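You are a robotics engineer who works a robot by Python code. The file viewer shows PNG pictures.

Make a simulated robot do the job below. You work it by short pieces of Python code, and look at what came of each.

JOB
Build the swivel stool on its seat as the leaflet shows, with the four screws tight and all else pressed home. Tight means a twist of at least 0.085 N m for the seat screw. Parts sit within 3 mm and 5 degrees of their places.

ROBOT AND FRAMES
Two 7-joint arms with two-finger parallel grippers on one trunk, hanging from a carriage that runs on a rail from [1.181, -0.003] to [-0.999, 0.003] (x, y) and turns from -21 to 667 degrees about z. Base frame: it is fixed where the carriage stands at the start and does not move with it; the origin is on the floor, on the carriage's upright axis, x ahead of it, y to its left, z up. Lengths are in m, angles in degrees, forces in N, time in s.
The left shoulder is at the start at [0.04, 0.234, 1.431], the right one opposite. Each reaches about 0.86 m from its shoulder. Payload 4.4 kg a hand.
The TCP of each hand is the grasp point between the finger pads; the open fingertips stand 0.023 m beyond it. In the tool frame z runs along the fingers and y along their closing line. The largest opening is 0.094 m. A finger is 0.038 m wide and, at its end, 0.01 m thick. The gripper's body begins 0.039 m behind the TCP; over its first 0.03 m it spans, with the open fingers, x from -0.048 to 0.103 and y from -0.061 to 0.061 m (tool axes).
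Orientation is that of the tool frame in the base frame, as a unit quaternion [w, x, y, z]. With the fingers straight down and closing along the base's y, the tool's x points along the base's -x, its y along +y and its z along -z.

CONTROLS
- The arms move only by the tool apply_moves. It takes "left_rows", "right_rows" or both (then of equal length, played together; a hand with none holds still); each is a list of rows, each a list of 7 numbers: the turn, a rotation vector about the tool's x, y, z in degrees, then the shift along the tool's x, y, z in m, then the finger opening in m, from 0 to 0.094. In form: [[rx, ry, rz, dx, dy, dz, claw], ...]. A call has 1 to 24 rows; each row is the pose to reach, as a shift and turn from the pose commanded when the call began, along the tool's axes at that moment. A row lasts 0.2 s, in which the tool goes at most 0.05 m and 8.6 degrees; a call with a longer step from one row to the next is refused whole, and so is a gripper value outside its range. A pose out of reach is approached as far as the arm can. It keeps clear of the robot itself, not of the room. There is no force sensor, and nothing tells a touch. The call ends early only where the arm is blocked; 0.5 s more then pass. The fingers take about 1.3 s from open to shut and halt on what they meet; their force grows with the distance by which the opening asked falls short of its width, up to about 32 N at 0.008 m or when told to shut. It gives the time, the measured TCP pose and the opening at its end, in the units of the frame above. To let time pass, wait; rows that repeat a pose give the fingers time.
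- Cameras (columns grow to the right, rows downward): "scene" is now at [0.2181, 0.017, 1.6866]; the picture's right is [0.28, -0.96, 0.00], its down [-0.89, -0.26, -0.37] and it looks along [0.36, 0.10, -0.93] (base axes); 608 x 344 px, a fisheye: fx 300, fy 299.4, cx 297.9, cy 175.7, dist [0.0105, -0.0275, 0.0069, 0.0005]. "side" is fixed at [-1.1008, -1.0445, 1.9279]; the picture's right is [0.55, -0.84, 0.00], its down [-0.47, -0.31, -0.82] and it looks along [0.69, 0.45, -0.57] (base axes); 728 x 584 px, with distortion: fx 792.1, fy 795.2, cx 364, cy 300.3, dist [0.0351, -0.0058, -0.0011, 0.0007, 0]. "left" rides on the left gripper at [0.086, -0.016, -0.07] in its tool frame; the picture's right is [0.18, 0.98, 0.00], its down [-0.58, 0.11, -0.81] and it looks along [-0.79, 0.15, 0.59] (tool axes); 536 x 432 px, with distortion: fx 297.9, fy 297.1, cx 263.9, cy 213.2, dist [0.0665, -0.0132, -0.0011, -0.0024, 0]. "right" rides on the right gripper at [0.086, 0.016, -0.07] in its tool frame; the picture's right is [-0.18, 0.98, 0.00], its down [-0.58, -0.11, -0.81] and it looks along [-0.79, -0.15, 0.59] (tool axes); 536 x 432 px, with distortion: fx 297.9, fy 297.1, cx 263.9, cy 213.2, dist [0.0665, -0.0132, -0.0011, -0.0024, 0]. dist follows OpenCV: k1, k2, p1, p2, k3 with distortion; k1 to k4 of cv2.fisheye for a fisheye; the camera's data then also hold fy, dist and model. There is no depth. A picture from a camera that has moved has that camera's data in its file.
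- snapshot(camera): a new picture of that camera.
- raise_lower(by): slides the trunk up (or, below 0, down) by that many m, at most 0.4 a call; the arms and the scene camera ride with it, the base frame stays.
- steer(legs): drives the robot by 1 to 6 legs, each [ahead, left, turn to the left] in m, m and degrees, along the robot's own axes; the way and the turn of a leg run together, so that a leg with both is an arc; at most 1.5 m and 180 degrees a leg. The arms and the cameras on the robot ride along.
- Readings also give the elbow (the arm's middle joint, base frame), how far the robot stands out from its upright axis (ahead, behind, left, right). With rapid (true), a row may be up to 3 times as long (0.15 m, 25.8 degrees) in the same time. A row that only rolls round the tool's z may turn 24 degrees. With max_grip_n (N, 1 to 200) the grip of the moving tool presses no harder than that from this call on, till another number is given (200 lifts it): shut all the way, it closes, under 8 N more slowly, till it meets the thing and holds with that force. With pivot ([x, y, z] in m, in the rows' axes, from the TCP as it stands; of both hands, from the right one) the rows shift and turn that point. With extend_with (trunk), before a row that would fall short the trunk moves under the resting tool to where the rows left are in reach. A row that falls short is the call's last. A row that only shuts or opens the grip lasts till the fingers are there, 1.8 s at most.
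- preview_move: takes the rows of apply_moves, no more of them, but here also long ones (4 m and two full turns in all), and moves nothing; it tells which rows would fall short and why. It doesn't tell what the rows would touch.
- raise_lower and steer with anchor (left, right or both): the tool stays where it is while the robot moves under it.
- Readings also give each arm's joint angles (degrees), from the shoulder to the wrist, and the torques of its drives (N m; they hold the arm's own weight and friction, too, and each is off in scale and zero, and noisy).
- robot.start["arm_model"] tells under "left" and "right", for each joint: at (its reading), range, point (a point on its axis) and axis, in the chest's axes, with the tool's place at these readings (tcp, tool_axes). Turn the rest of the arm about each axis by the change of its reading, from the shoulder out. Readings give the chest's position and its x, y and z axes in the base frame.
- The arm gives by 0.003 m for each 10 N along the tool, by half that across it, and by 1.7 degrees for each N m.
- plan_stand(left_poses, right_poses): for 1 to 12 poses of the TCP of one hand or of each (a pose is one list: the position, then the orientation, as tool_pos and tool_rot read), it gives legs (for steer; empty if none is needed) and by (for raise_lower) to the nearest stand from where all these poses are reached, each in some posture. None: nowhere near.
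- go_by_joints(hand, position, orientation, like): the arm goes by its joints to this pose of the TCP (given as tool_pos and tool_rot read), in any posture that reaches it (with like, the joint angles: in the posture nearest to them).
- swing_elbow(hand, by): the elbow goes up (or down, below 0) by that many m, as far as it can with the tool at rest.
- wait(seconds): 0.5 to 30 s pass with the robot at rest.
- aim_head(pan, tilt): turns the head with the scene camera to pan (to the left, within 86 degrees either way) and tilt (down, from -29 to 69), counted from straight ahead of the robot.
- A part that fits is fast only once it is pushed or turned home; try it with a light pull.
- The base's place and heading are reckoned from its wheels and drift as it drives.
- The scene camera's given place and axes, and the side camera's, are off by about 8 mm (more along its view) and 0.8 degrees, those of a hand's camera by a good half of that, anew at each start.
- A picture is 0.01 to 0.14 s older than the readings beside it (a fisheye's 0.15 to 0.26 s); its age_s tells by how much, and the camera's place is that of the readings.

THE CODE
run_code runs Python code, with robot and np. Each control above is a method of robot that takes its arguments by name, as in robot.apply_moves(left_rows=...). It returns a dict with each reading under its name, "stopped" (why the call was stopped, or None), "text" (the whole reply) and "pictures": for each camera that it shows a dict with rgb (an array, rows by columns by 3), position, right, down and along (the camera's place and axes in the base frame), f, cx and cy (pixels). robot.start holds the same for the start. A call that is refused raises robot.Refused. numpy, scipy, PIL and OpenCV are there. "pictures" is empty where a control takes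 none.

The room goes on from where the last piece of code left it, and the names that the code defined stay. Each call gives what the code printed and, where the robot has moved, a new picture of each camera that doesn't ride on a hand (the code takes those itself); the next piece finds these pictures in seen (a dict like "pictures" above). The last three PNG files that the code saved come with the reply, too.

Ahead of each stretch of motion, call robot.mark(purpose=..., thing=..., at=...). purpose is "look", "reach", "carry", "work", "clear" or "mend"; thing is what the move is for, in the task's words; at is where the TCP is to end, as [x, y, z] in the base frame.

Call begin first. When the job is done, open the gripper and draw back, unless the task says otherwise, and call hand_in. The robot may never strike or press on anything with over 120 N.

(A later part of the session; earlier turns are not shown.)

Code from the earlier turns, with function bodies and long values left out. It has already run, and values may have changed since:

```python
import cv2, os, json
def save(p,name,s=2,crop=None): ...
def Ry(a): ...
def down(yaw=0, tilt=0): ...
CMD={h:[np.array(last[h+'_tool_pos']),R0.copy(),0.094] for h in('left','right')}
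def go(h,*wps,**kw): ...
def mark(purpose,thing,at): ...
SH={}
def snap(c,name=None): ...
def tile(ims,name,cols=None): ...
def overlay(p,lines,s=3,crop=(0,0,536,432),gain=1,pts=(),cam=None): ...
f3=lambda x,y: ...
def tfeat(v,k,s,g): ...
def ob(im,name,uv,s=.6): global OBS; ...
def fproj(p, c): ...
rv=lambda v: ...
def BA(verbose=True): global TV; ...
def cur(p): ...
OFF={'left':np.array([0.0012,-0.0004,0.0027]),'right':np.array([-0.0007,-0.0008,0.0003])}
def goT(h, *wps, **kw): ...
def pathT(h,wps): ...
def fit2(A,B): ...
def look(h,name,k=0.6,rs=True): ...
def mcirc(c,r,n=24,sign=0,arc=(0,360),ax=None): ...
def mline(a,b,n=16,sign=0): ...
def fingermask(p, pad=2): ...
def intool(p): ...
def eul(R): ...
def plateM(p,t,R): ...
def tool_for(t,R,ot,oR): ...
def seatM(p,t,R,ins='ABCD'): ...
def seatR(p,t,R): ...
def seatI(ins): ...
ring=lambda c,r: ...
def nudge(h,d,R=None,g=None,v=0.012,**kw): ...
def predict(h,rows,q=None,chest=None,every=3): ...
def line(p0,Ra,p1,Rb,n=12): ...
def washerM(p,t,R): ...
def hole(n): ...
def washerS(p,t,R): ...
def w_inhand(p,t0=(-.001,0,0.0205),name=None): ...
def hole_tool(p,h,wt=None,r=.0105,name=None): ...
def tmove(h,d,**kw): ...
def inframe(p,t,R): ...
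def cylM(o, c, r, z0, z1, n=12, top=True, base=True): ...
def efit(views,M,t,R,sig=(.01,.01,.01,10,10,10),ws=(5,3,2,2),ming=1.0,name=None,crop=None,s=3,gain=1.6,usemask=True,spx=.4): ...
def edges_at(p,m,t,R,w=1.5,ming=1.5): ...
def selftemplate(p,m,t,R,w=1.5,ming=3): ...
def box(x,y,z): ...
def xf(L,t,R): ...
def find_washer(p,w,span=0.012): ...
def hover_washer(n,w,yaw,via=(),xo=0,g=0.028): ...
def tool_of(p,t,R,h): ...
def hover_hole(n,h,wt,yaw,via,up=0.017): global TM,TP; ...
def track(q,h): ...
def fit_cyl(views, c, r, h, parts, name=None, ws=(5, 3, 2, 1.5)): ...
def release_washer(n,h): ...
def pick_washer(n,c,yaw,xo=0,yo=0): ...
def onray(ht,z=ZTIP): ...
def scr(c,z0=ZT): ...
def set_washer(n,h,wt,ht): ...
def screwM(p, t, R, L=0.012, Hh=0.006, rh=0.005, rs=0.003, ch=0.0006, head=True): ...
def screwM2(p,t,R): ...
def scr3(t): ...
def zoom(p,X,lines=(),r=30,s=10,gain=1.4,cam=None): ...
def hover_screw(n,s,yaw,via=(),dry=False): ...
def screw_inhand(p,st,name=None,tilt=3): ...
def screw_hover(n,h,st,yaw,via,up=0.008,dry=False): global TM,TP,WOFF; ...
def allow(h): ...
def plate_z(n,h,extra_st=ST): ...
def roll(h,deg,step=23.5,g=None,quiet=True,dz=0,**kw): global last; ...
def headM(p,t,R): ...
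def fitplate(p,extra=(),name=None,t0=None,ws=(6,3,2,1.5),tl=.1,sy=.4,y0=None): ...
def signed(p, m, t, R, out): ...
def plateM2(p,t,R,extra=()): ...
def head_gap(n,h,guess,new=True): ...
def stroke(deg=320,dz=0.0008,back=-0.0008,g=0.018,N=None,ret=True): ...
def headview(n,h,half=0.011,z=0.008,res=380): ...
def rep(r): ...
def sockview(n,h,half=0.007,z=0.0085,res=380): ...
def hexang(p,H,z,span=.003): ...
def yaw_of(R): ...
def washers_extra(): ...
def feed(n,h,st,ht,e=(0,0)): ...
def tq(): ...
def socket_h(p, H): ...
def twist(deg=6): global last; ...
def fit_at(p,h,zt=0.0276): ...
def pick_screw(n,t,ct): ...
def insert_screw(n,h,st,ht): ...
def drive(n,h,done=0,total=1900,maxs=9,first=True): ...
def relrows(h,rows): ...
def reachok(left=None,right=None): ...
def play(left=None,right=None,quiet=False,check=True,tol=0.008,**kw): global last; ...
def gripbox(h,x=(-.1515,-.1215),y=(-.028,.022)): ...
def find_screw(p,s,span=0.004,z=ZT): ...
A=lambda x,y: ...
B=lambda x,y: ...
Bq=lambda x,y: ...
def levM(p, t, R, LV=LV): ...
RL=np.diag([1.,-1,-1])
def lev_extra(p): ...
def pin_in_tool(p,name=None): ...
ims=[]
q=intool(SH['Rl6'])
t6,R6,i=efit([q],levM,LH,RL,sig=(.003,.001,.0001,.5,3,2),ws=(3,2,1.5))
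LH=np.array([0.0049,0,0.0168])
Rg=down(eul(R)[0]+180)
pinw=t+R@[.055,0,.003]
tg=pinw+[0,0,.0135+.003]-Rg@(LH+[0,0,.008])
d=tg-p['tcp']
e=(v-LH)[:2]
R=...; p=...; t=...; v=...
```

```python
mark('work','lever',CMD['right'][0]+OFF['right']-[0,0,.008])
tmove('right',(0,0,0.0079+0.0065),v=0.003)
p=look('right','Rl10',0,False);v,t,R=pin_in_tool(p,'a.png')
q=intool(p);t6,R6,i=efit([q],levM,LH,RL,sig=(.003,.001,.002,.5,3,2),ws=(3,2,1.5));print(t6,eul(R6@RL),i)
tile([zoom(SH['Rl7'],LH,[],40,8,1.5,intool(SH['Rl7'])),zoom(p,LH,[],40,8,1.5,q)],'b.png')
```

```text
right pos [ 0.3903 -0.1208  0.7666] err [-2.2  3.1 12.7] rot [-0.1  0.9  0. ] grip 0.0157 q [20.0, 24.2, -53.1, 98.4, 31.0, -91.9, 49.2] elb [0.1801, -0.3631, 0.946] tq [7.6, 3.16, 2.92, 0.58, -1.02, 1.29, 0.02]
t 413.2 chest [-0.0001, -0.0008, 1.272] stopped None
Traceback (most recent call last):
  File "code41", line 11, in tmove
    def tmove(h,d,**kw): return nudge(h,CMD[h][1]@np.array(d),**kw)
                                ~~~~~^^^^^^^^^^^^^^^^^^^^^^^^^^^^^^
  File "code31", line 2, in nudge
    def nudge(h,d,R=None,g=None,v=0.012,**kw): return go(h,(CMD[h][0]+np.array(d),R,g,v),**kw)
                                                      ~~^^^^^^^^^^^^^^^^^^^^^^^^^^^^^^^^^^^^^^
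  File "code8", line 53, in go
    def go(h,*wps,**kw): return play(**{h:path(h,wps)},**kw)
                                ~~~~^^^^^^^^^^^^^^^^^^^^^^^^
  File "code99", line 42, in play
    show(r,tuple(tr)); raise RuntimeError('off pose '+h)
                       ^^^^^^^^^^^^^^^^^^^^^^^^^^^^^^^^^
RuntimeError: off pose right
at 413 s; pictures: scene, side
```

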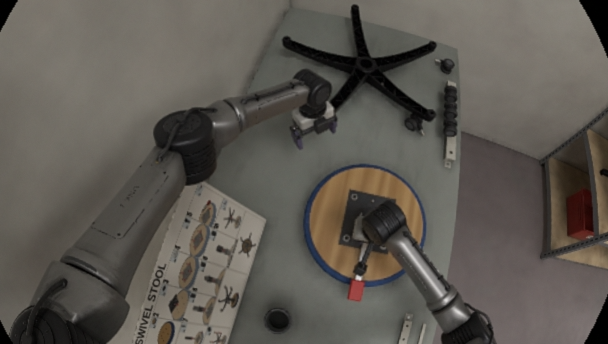

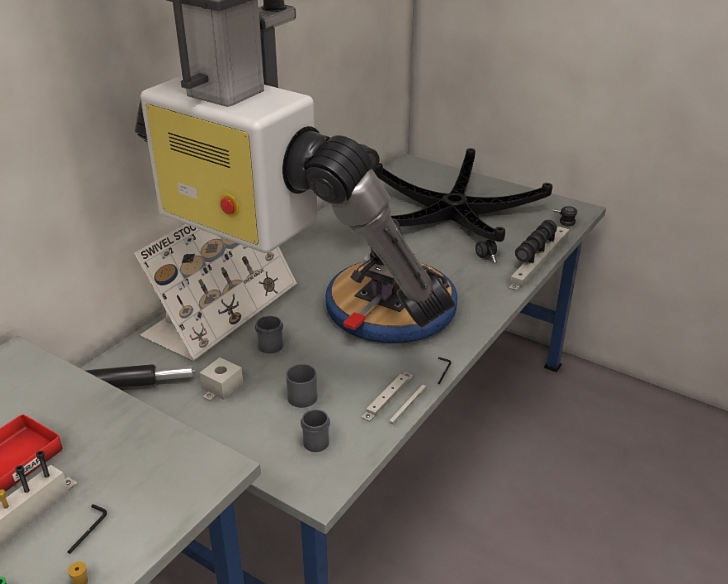

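```python
p=look('right','Rl10',0,False);v,t,R=pin_in_tool(p,'a.png')
q=intool(p);t6,R6,i=efit([q],levM,LH,RL,sig=(.003,.001,.002,.5,3,2),ws=(3,2,1.5));print(t6,eul(R6@RL),i)
tile([zoom(SH['Rl7'],LH,[],50,7,1.5,intool(SH['Rl7'])),zoom(p,LH,[],50,7,1.5,q)],'b.png')
```

```text
Rl10 tcp [ 0.391  -0.1213  0.7663] off [-1.5  2.6 12.4] cam-meas [ 1.5 -0.9 -0.6] rot [-0.16  0.76  0.12]
plate [ 0.4412 -0.1195  0.7369] [-177.72    0.15   -0.  ] 95 0.09 [0.06 0.06 0.07 0.1  0.09 0.05] pin foot in tool [ 4.41 -0.16 26.64] rel rot [ 0.11 -0.92 -0.13]
[ 0.0045 -0.      0.0171] [0.06 0.15 0.06] {'n': 67, 'med': 0.29, 'sd': array([0.37, 0.1 , 0.35, 0.48, 0.38, 0.11])}
at 413 s; pictures: a.png, b.png
```

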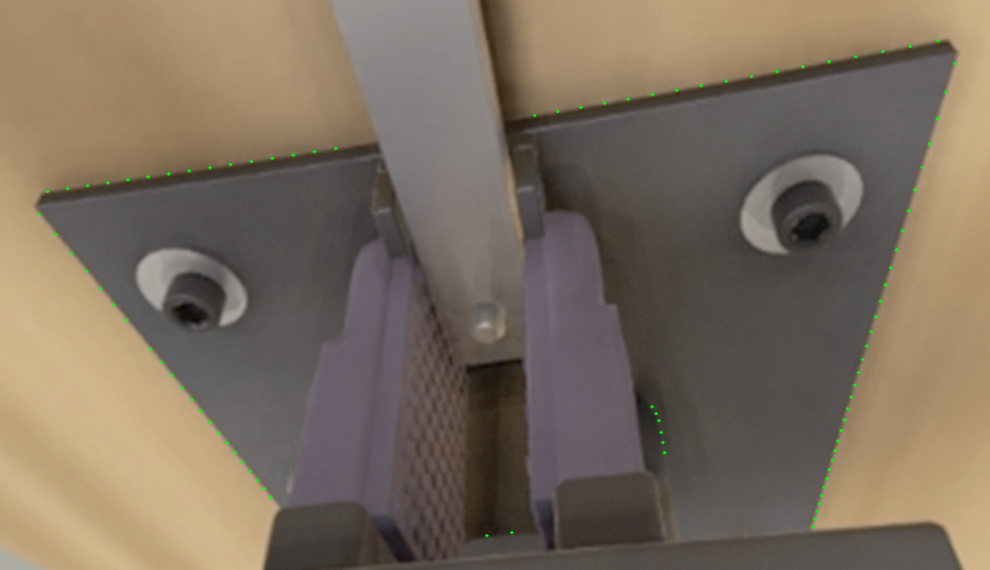

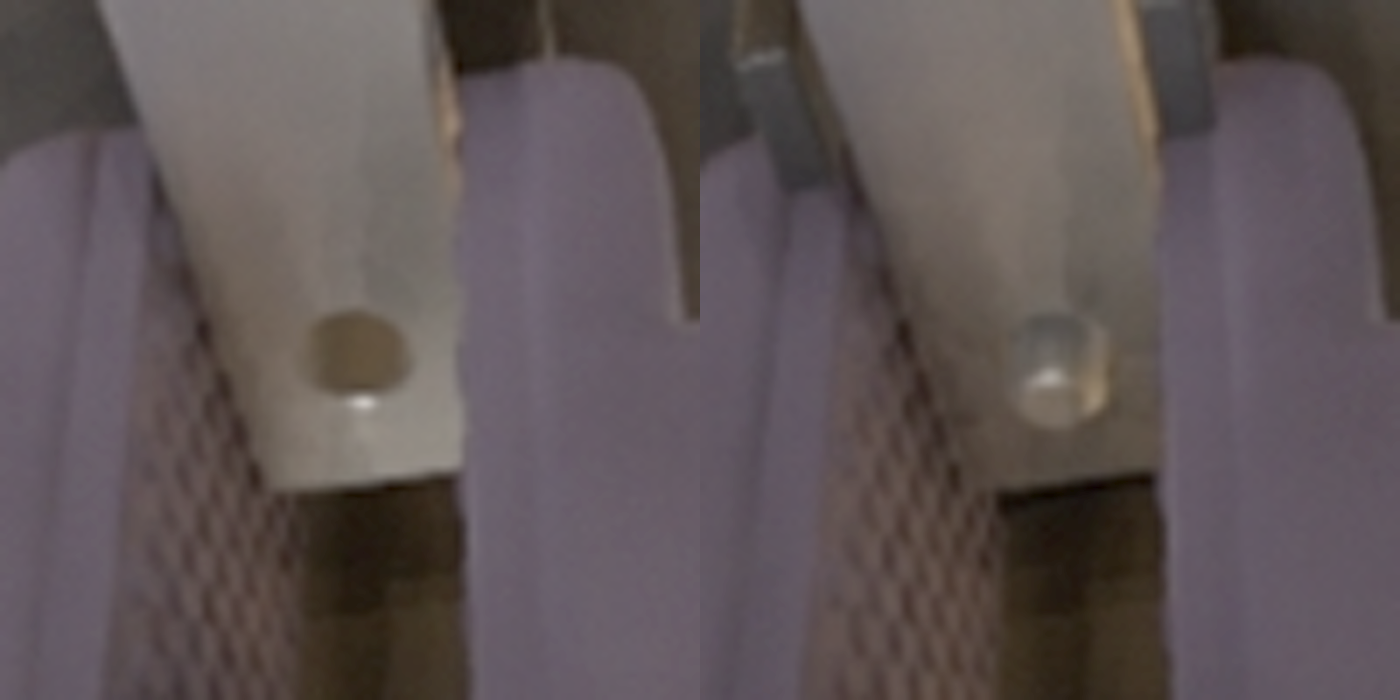

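```python
tmove('right',(0,0,0.004),v=0.002,tol=0.03)
p=look('right','Rl11',0,False);v,t,R=pin_in_tool(p)
q=intool(p);t6,R6,i=efit([q],levM,LH,RL,sig=(.003,.001,.002,.5,3,2),ws=(3,2,1.5));print(t6,eul(R6@RL),i)
tile([zoom(SH['Rl10'],LH,[],50,7,1.5,intool(SH['Rl10'])),zoom(p,LH,[],50,7,1.5,q)],'b.png')
```

```text
right pos [ 0.3921 -0.121   0.7659] err [-0.4  2.9 16. ] rot [-0.1  0.7  0. ] grip 0.0158 q [19.9, 24.2, -53.2, 98.4, 30.8, -91.7, 49.1] elb [0.1801, -0.3631, 0.946] tq [6.29, 3.54, 1.97, -1.75, -1.17, 1.67, 0.03]
t 414.1 chest [-0.0, -0.0009, 1.272] stopped None
Rl11 tcp [ 0.3917 -0.1209  0.7661] off [-0.8  3.  16.2] cam-meas [-0.9  0.2  0.4] rot [-0.04  0.56  0.15]
plate [ 0.4417 -0.1193  0.7374] [-177.76    0.13   -0.03] 94 0.09 [0.06 0.06 0.07 0.1  0.1  0.05] pin foot in tool [ 4.68 -0.28 25.86] rel rot [ 0.17 -0.69 -0.04]
[ 0.005  -0.0002  0.0161] [0.12 0.24 0.1 ] {'n': 67, 'med': 0.25, 'sd': array([0.36, 0.09, 0.33, 0.48, 0.36, 0.11])}
at 414 s; pictures: scene, side, b.png
```

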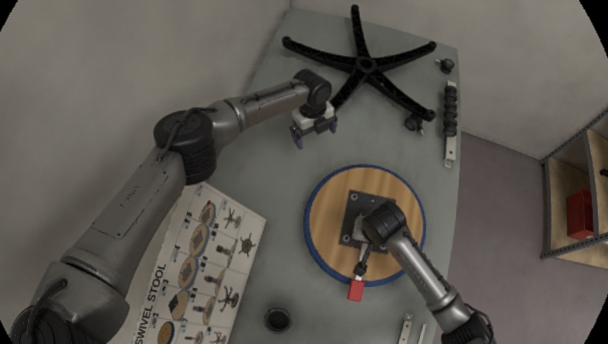

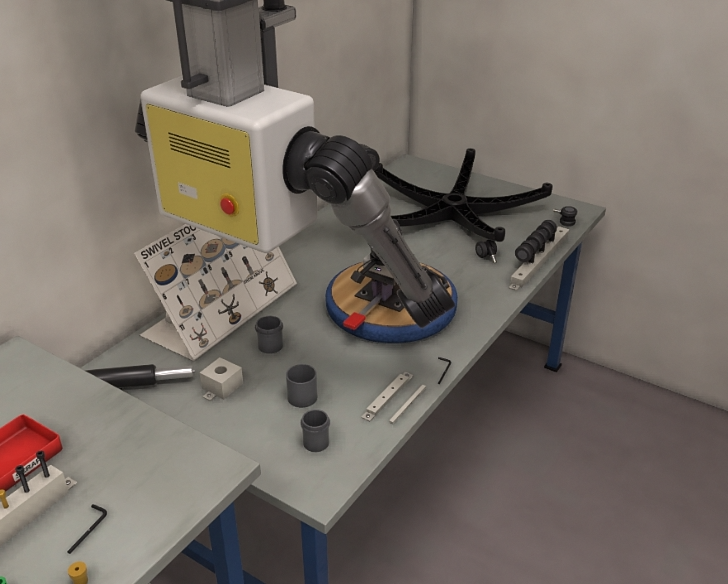

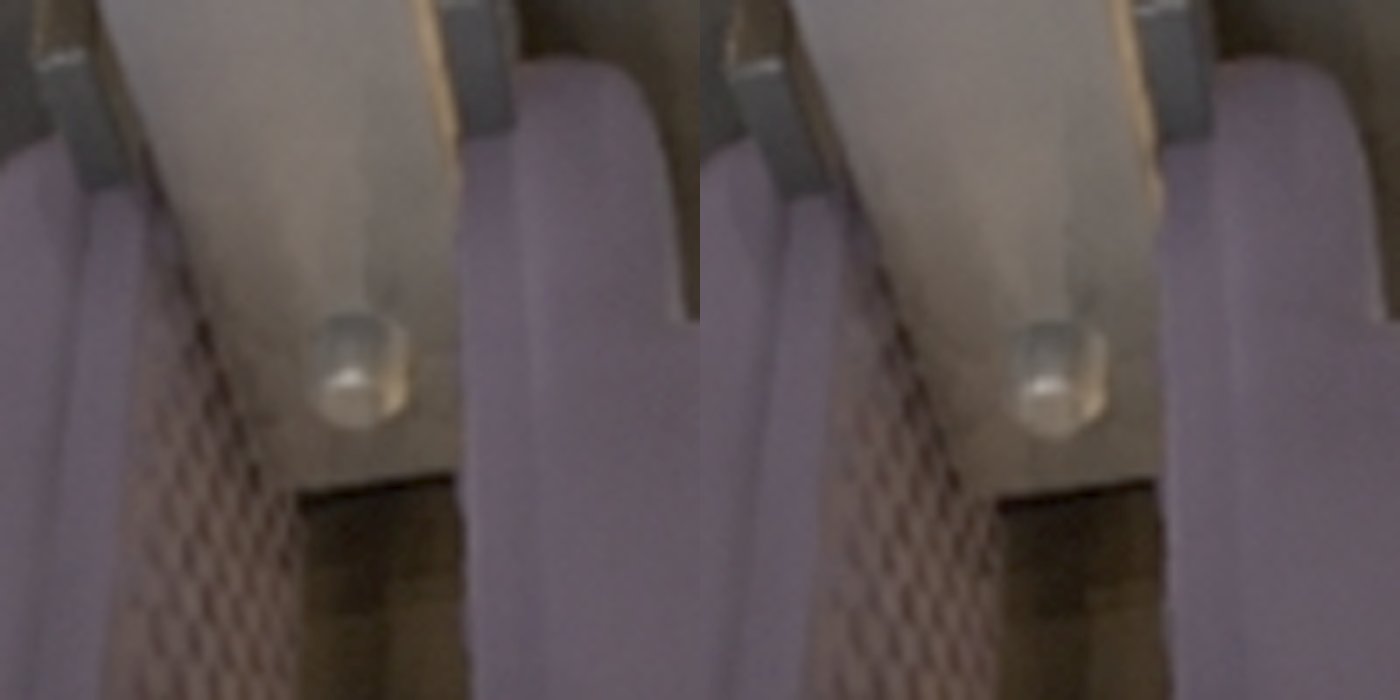

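```python
tmove('right',(0,0,-0.0118-0.0028),v=0.005,tol=0.03)
p=look('right','Rl12',0,False);v,t,R=pin_in_tool(p)
q=intool(p);t6,R6,i=efit([q],levM,LH,RL,sig=(.003,.001,.002,.5,3,2),ws=(3,2,1.5));print(t6,eul(R6@RL),i)
tile([zoom(SH['Rl11'],LH,[],50,7,1.5,intool(SH['Rl11'])),zoom(p,LH,[],50,7,1.5,q)],'b.png')
```

```text
right pos [ 0.3919 -0.1217  0.7688] err [-0.6  2.2  4.3] rot [-0.1  0.2 -0.1] grip 0.0157 q [19.9, 24.5, -53.0, 99.3, 30.5, -92.1, 49.5] elb [0.1766, -0.3672, 0.9472] tq [12.02, 1.55, 4.75, 6.37, -0.07, -0.04, 0.0]
t 415.5 chest [0.0006, 0.0014, 1.272] stopped None
Rl12 tcp [ 0.3916 -0.1217  0.7698] off [-0.8  2.2  5.3] cam-meas [-0.5 -0.1  2. ] rot [-0.19  0.2  -0.1 ]
plate [ 0.4417 -0.1201  0.7375] [-177.85    0.05    0.01] 100 0.1 [0.06 0.05 0.07 0.09 0.09 0.05] pin foot in tool [ 4.83 -0.18 29.4 ] rel rot [ 0.01 -0.26 -0.17]
[ 0.0049 -0.0004  0.0162] [ 0.46 -0.13  0.04] {'n': 64, 'med': 0.22, 'sd': array([0.44, 0.11, 0.39, 0.48, 0.45, 0.12])}
at 416 s; pictures: scene, side, b.png
```

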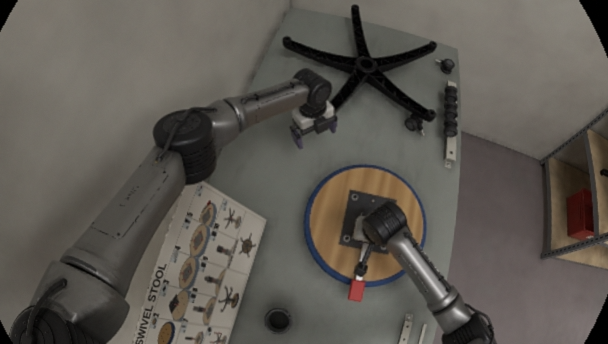

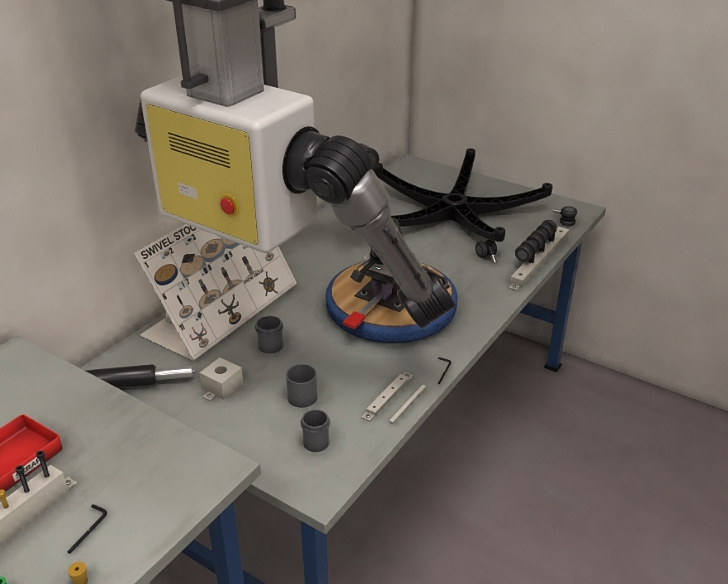

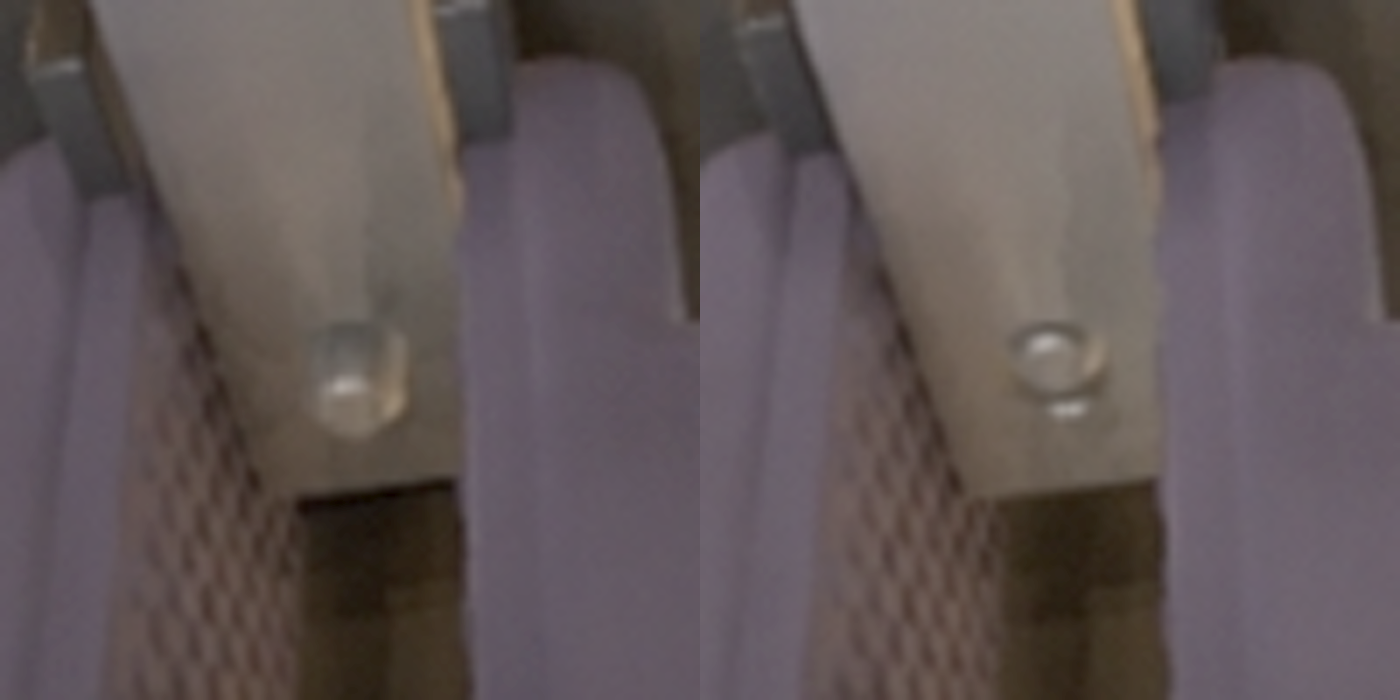

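```python
for n in ['L0','L1','L2','L3','L4','L5']: print(n,SH[n].get('tcp'))
tile([overlay(SH[n],[],1.4) for n in ['L1','L2','L3','L4']],'a.png',2)
p=snap('left','Ll1');save(p,'b.png',2)
```

```text
L0 [ 0.3758 -0.0488  1.0293]
L1 [0.2556 0.1261 0.9163]
L2 [0.2655 0.1106 0.9108]
L3 [ 0.1065 -0.1112  0.9676]
L4 [ 0.1063 -0.1105  0.8278]
L5 [ 0.162  -0.1171  0.7442]
at 416 s; pictures: a.png, b.png
```

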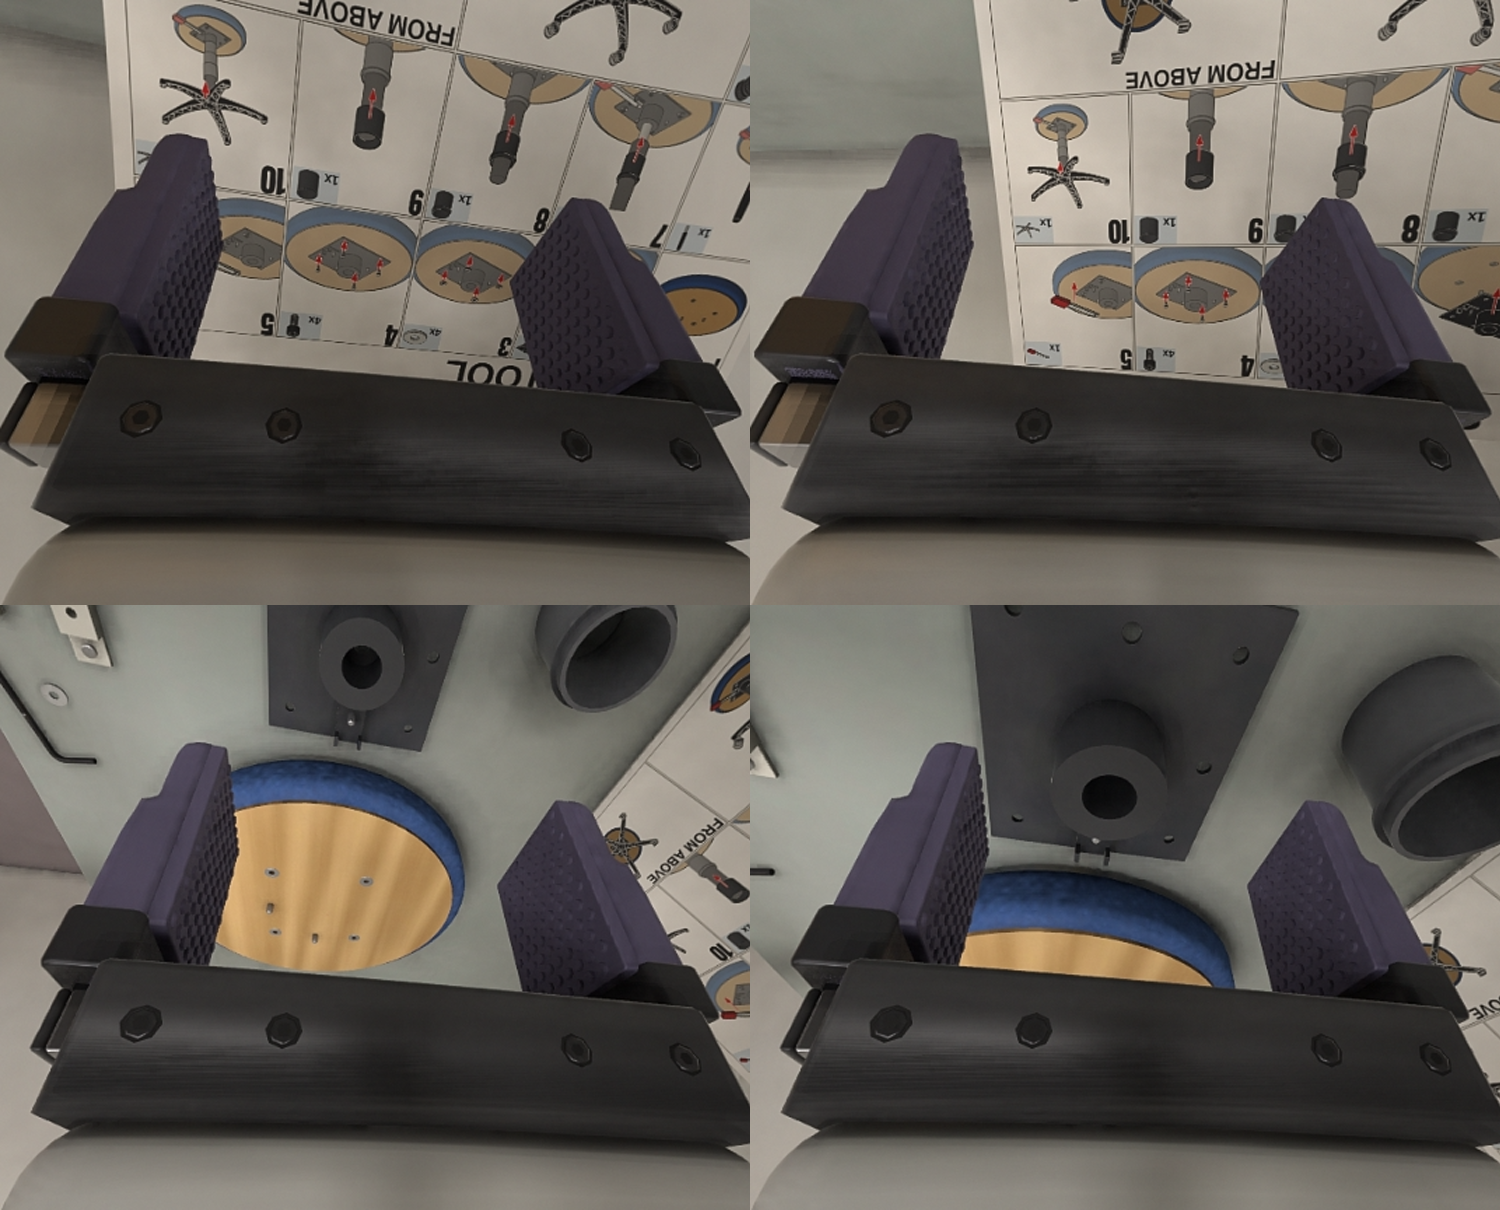

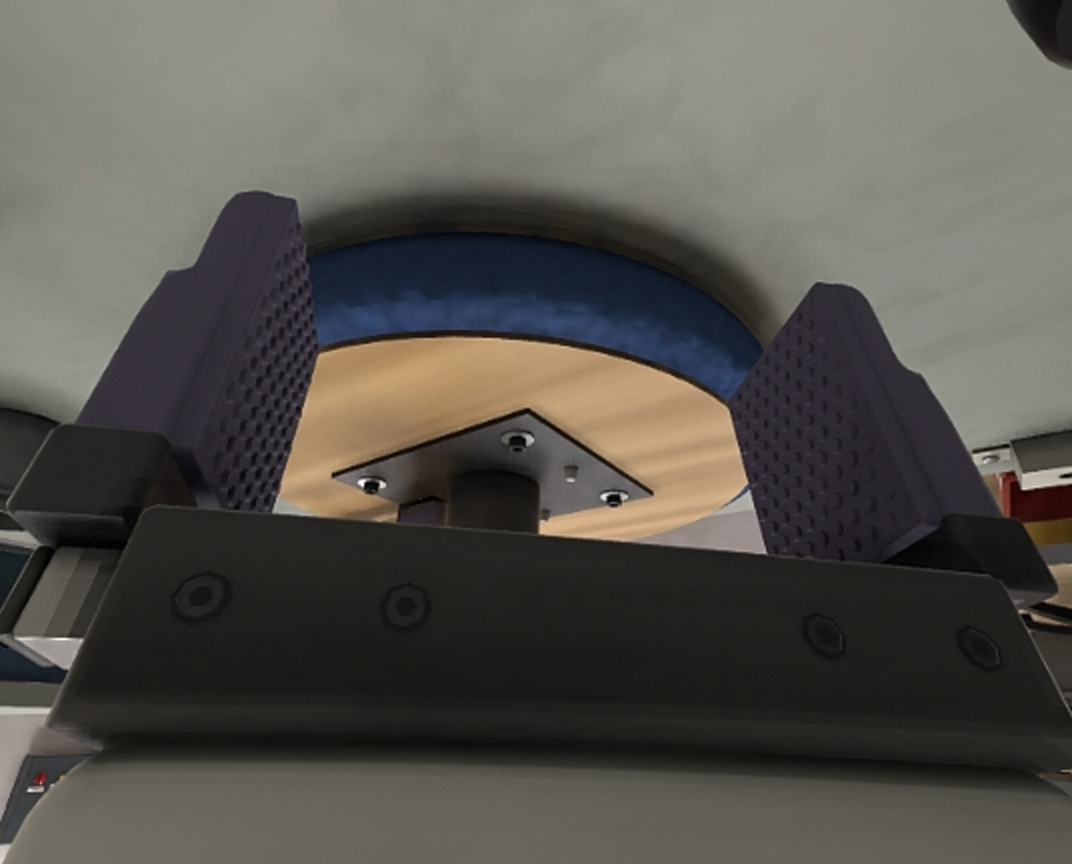

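```python
ims=[]
for n in ('Rs2e','Rs2k3','Rs4e'):
    pp=cur(SH[n]);tt,RR,i=fitplate(pp,washers_extra(),tl=.2)
    W=lambda L:[[tt+RR@np.array(x) for x in l] for l in L]
    L=W([[(.045,s*.012,z),(.08,s*.012,z)] for s in(1,-1) for z in (0,.003)]+[[(.072,s*.0095,.015),(.08,s*.0095,.015),(.08,s*.012,.015),(.072,s*.012,.015),(.072,s*.0095,.015)] for s in(1,-1)])
    ims+=[zoom(pp,tt+RR@[.062,0,.005],[],50,7,2.0),zoom(pp,tt+RR@[.062,0,.005],L,50,7,2.0)]
tile(ims[:4],'a.png',2);tile(ims[4:],'b.png',2)
im=cv2.rotate(overlay(SH['L2'],[],10,(195,170,285,265)),cv2.ROTATE_180);im2=cv2.rotate(overlay(SH['L1'],[],8,(410,45,536,125)),cv2.ROTATE_180);tile([im[:,:700],im2[:,:880]],'c.png')
```

```text
at 416 s; pictures: a.png, b.png, c.png
```

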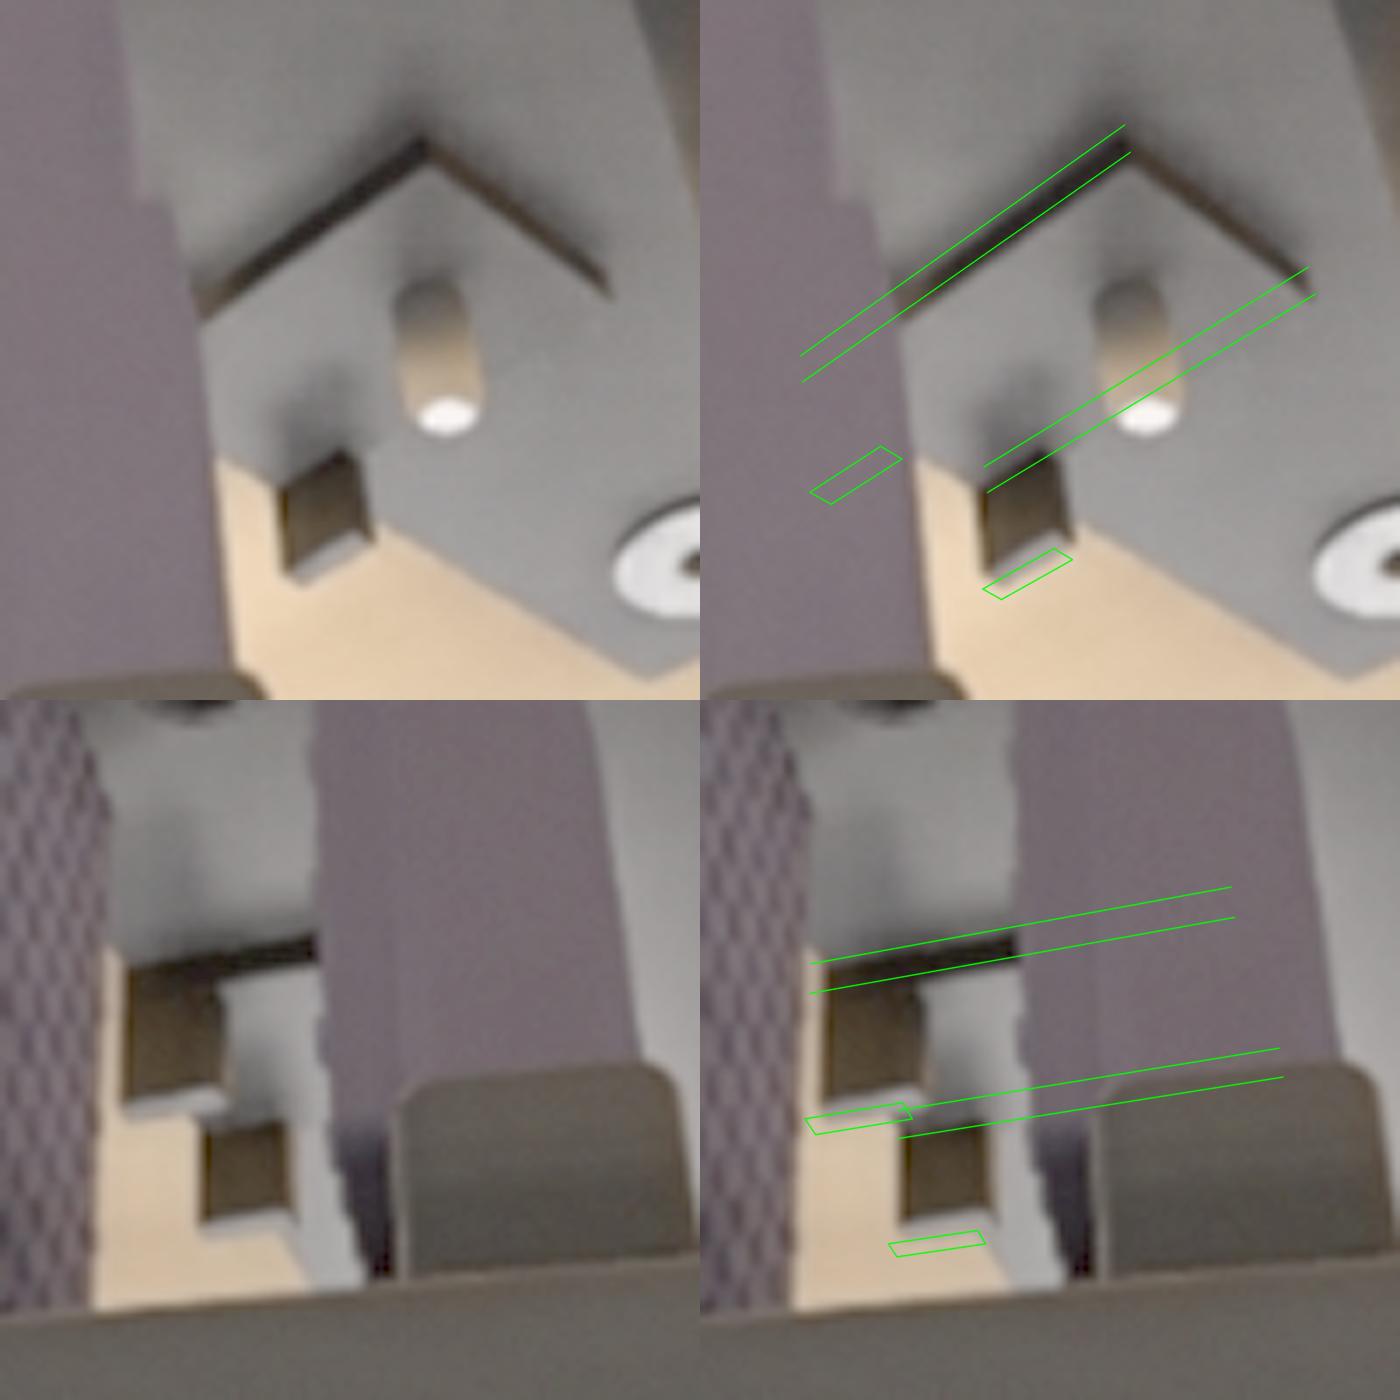

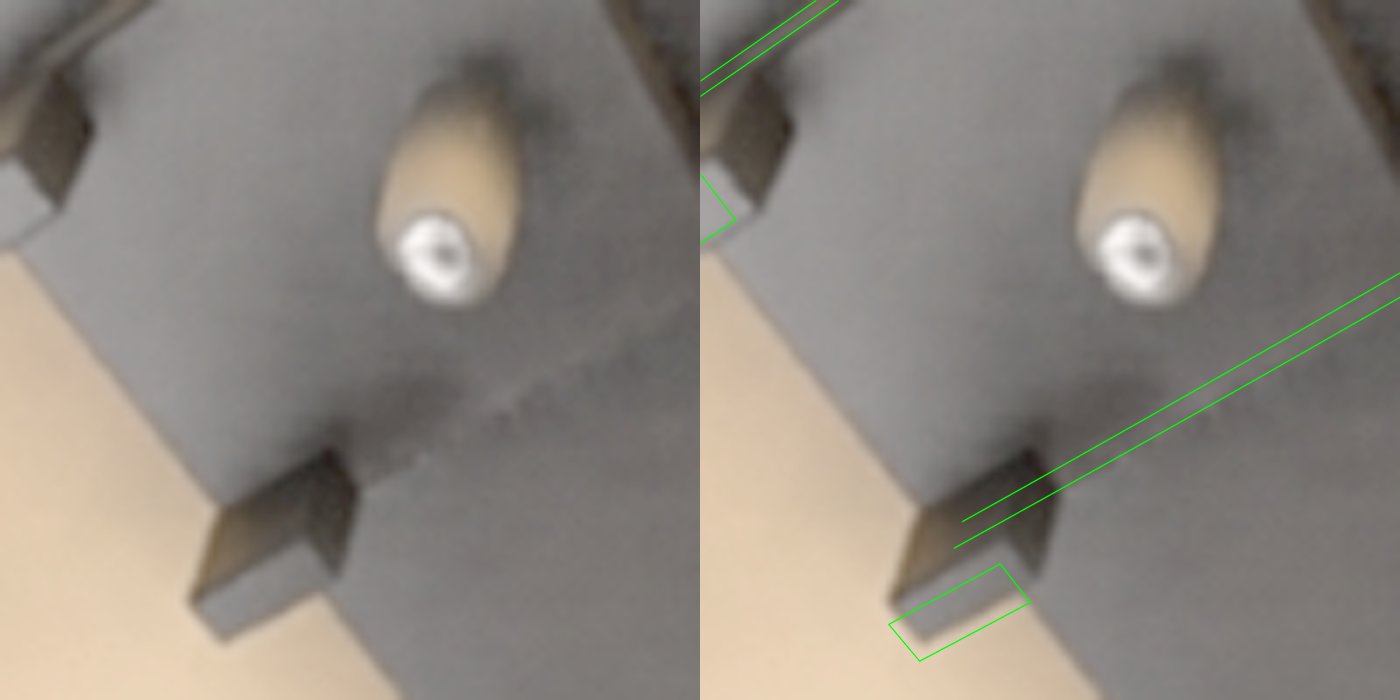

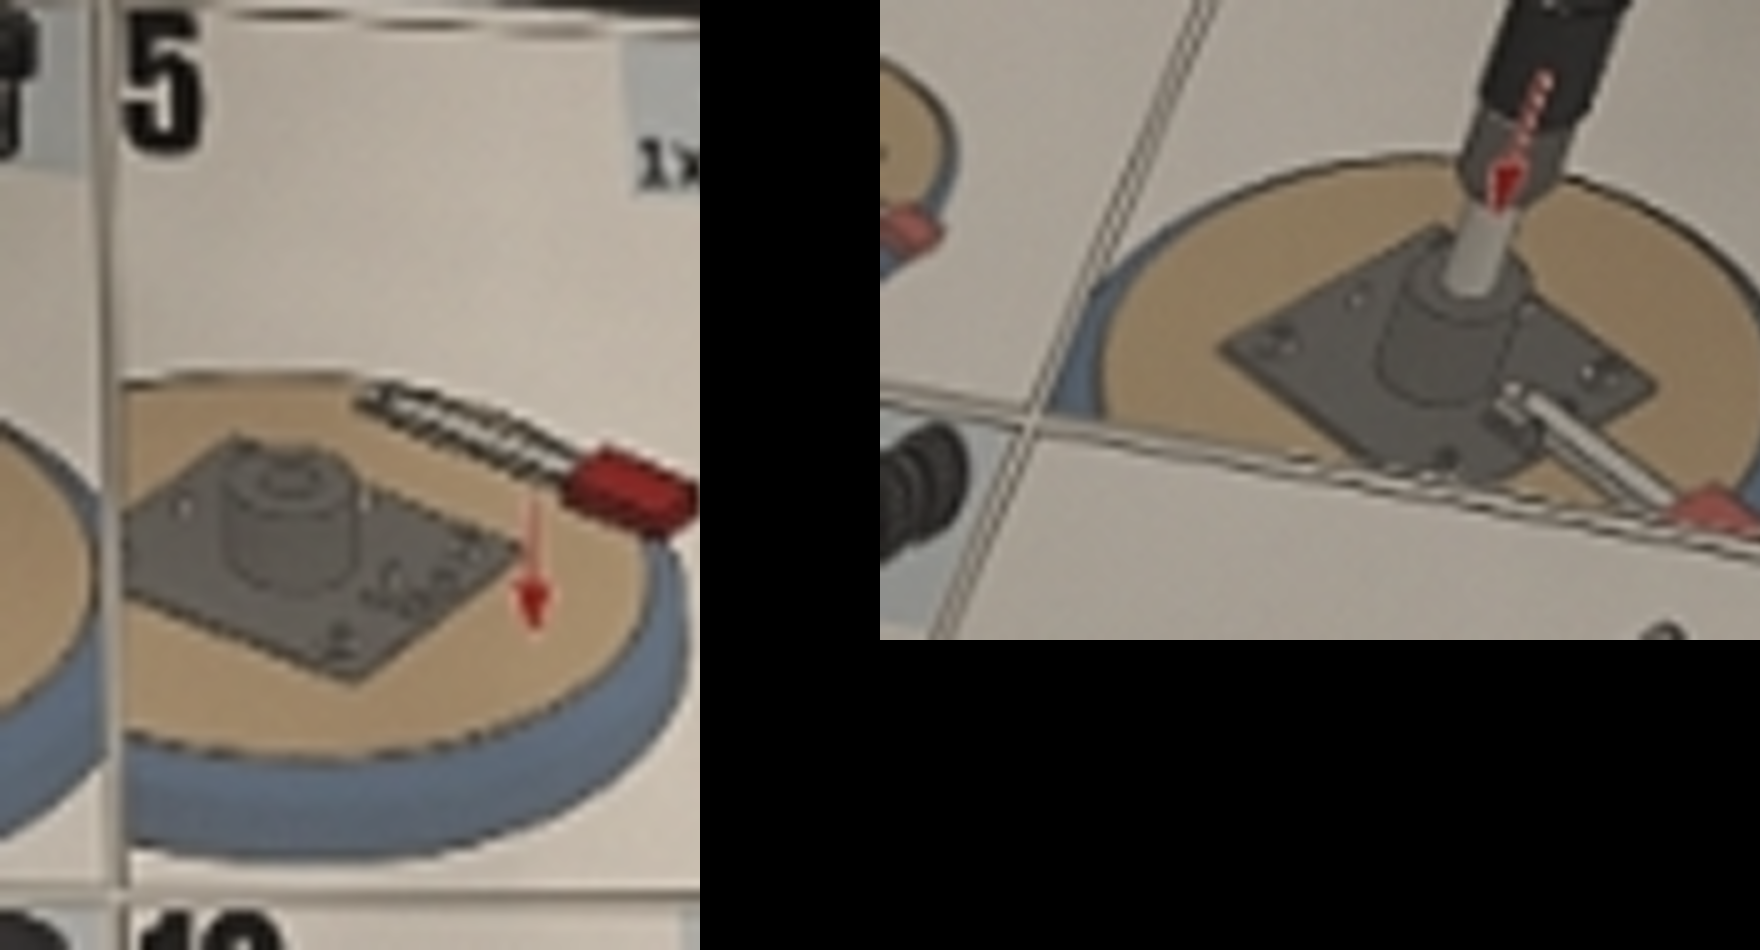

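```python
mark('mend','lever',CMD['right'][0]+OFF['right']+[0,0,.022])
tmove('right',(0,0,-0.024),v=0.01,quiet=True)
tmove('right',(0,0,0.0125),v=0.007)
LH=np.array([0.0049,0,0.0163])
p=look('right','Rl13',0.5,False);v,t,R=pin_in_tool(p)
```

```text
right pos [ 0.392  -0.12    0.7802] err [-0.5  3.9  4.2] rot [-0.2  0.2 -0.1] grip 0.0157 q [20.1, 24.6, -52.5, 100.9, 30.9, -93.8, 49.9] elb [0.1822, -0.3688, 0.9483] tq [11.91, 0.96, 4.82, 6.24, -0.05, 0.09, -0.06]
t 417.6 chest [0.0006, 0.0014, 1.272] stopped None
Rl13 tcp [ 0.3914 -0.1206  0.7806] off [-1.1  3.3  4.6] cam-meas [-1.3 -1.3  0.9] rot [-0.17  0.17 -0.06]
plate [ 0.4413 -0.1197  0.7373] [-177.81    0.08   -0.05] 113 0.1 [0.06 0.05 0.07 0.09 0.09 0.04] pin foot in tool [ 4.99 -0.9  40.45] rel rot [ 0.01 -0.25 -0.21]
at 418 s; pictures: scene, side
```

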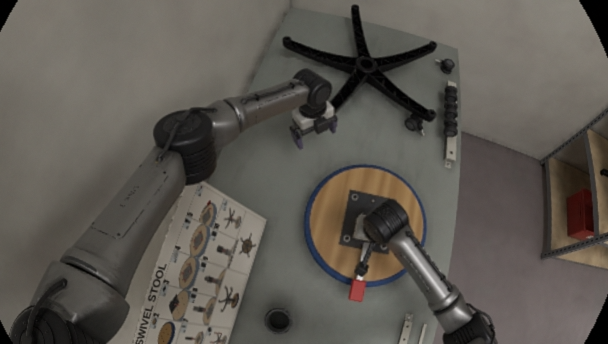

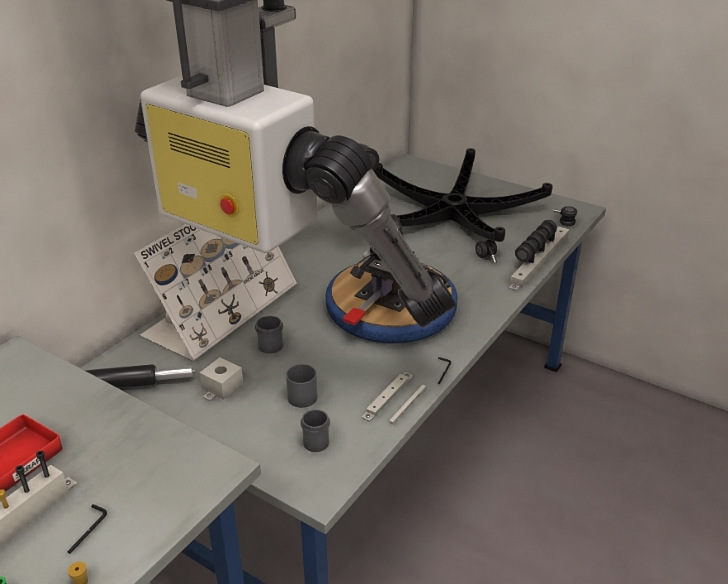

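```python
mark('work','lever',(0.3915,-0.1215,0.766))
tmove('right',(0,-0.0008,0.001),v=0.002,quiet=True)
nudge('right',(0,0,-0.0115),R=Ry(-0.4)@CMD['right'][1],v=0.004)
p=look('right','Rl14',0,False);v,t,R=pin_in_tool(p)
if abs(v[2]-0.028)<0.0018:
    nudge('right',(0,0,-(v[2]-0.026)-0.009),v=0.003,tol=0.03)
    p=look('right','Rl15',0,False);v,t,R=pin_in_tool(p)
    tile([zoom(SH['Rl11'],LH,[],50,7,1.5,intool(SH['Rl11'])),zoom(p,LH,[],50,7,1.5,intool(p))],'b.png')
```

```text
right pos [ 0.3911 -0.1209  0.768 ] err [-1.4  3.8  4.5] rot [-0.1  0.4  0.3] grip 0.0157 q [19.6, 24.5, -52.9, 99.1, 30.3, -91.8, 49.0] elb [0.1775, -0.3663, 0.9481] tq [12.32, 0.96, 5.01, 5.93, -0.01, -0.02, -0.1]
t 419.4 chest [0.0006, 0.0014, 1.272] stopped None
Rl14 tcp [ 0.3914 -0.1219  0.7682] off [-1.1  2.8  4.7] cam-meas [ 0.6 -2.   0.4] rot [-0.13  0.46  0.24]
plate [ 0.4417 -0.1198  0.7373] [-177.77    0.06    0.03] 99 0.1 [0.06 0.05 0.07 0.09 0.09 0.05] pin foot in tool [ 4.64  0.21 28.01] rel rot [ 0.27 -0.13 -0.1 ]
right pos [ 0.3924 -0.1225  0.7649] err [-0.1  2.2 12.4] rot [-0.   0.7  0.3] grip 0.0157 q [19.7, 24.2, -52.8, 98.4, 30.5, -91.6, 48.7] elb [0.1767, -0.3672, 0.9451] tq [7.85, 2.86, 2.67, 0.65, -0.95, 1.02, -0.04]
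t 420.7 chest [0.0007, -0.0002, 1.2728] stopped None
Rl15 tcp [ 0.3923 -0.1225  0.7655] off [-0.3  2.2 13. ] cam-meas [-0.3  0.1  1.2] rot [0.03 0.83 0.36]
plate [ 0.4423 -0.1206  0.737 ] [-177.7     0.13   -0.05] 95 0.09 [0.06 0.06 0.07 0.1  0.1  0.05] pin foot in tool [ 4.71 -0.16 25.67] rel rot [ 0.31 -0.55 -0.  ]
at 421 s; pictures: scene, side, b.png
```

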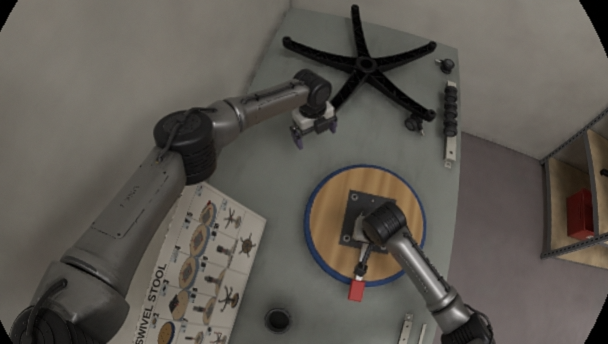

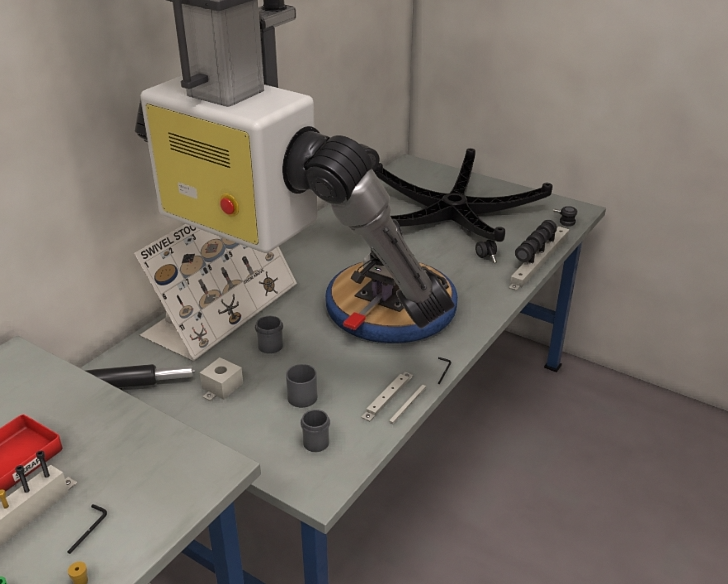

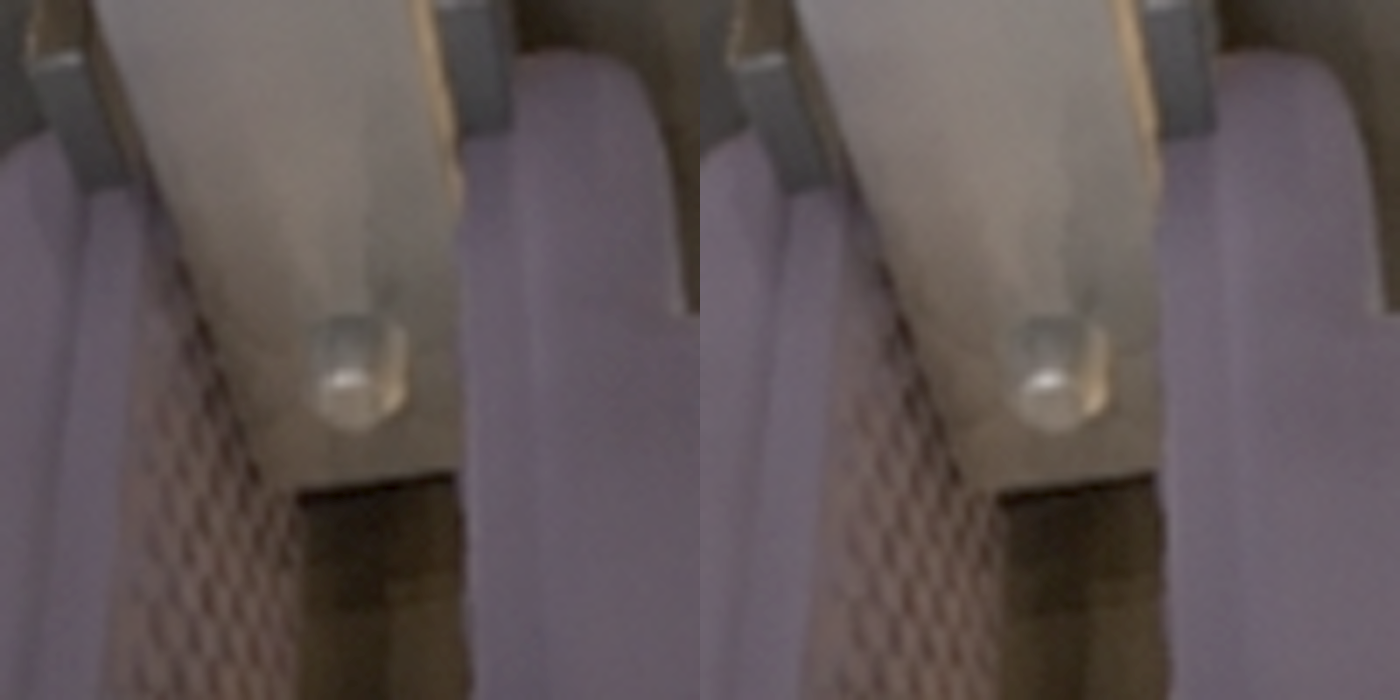

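```python
nudge('right',(0,0,0.0083+0.002),v=0.004,tol=0.03)
p=look('right','Rl16',0,False);v,t,R=pin_in_tool(p)
tile([zoom(SH['Rl15'],LH,[],50,7,1.5,intool(SH['Rl15'])),zoom(p,LH,[],50,7,1.5,intool(p))],'b.png')
```

```text
right pos [ 0.3924 -0.1225  0.7649] err [-0.1  2.2  2.1] rot [-0.   0.7  0.3] grip 0.0157 q [19.6, 24.4, -52.7, 98.7, 30.5, -91.7, 48.7] elb [0.1732, -0.3631, 0.9473] tq [12.98, 2.34, 5.91, 7.75, -0.23, -0.25, -0.08]
t 421.7 chest [-0.0003, 0.0003, 1.2719] stopped None
Rl16 tcp [ 0.3923 -0.1225  0.7655] off [-0.2  2.2  2.7] cam-meas [-0.3  0.1  1.2] rot [0.03 0.8  0.35]
plate [ 0.4424 -0.1206  0.737 ] [-177.7     0.14   -0.04] 95 0.09 [0.06 0.06 0.07 0.1  0.1  0.05] pin foot in tool [ 4.71 -0.14 25.67] rel rot [ 0.31 -0.54  0.01]
at 422 s; pictures: scene, side, b.png
```

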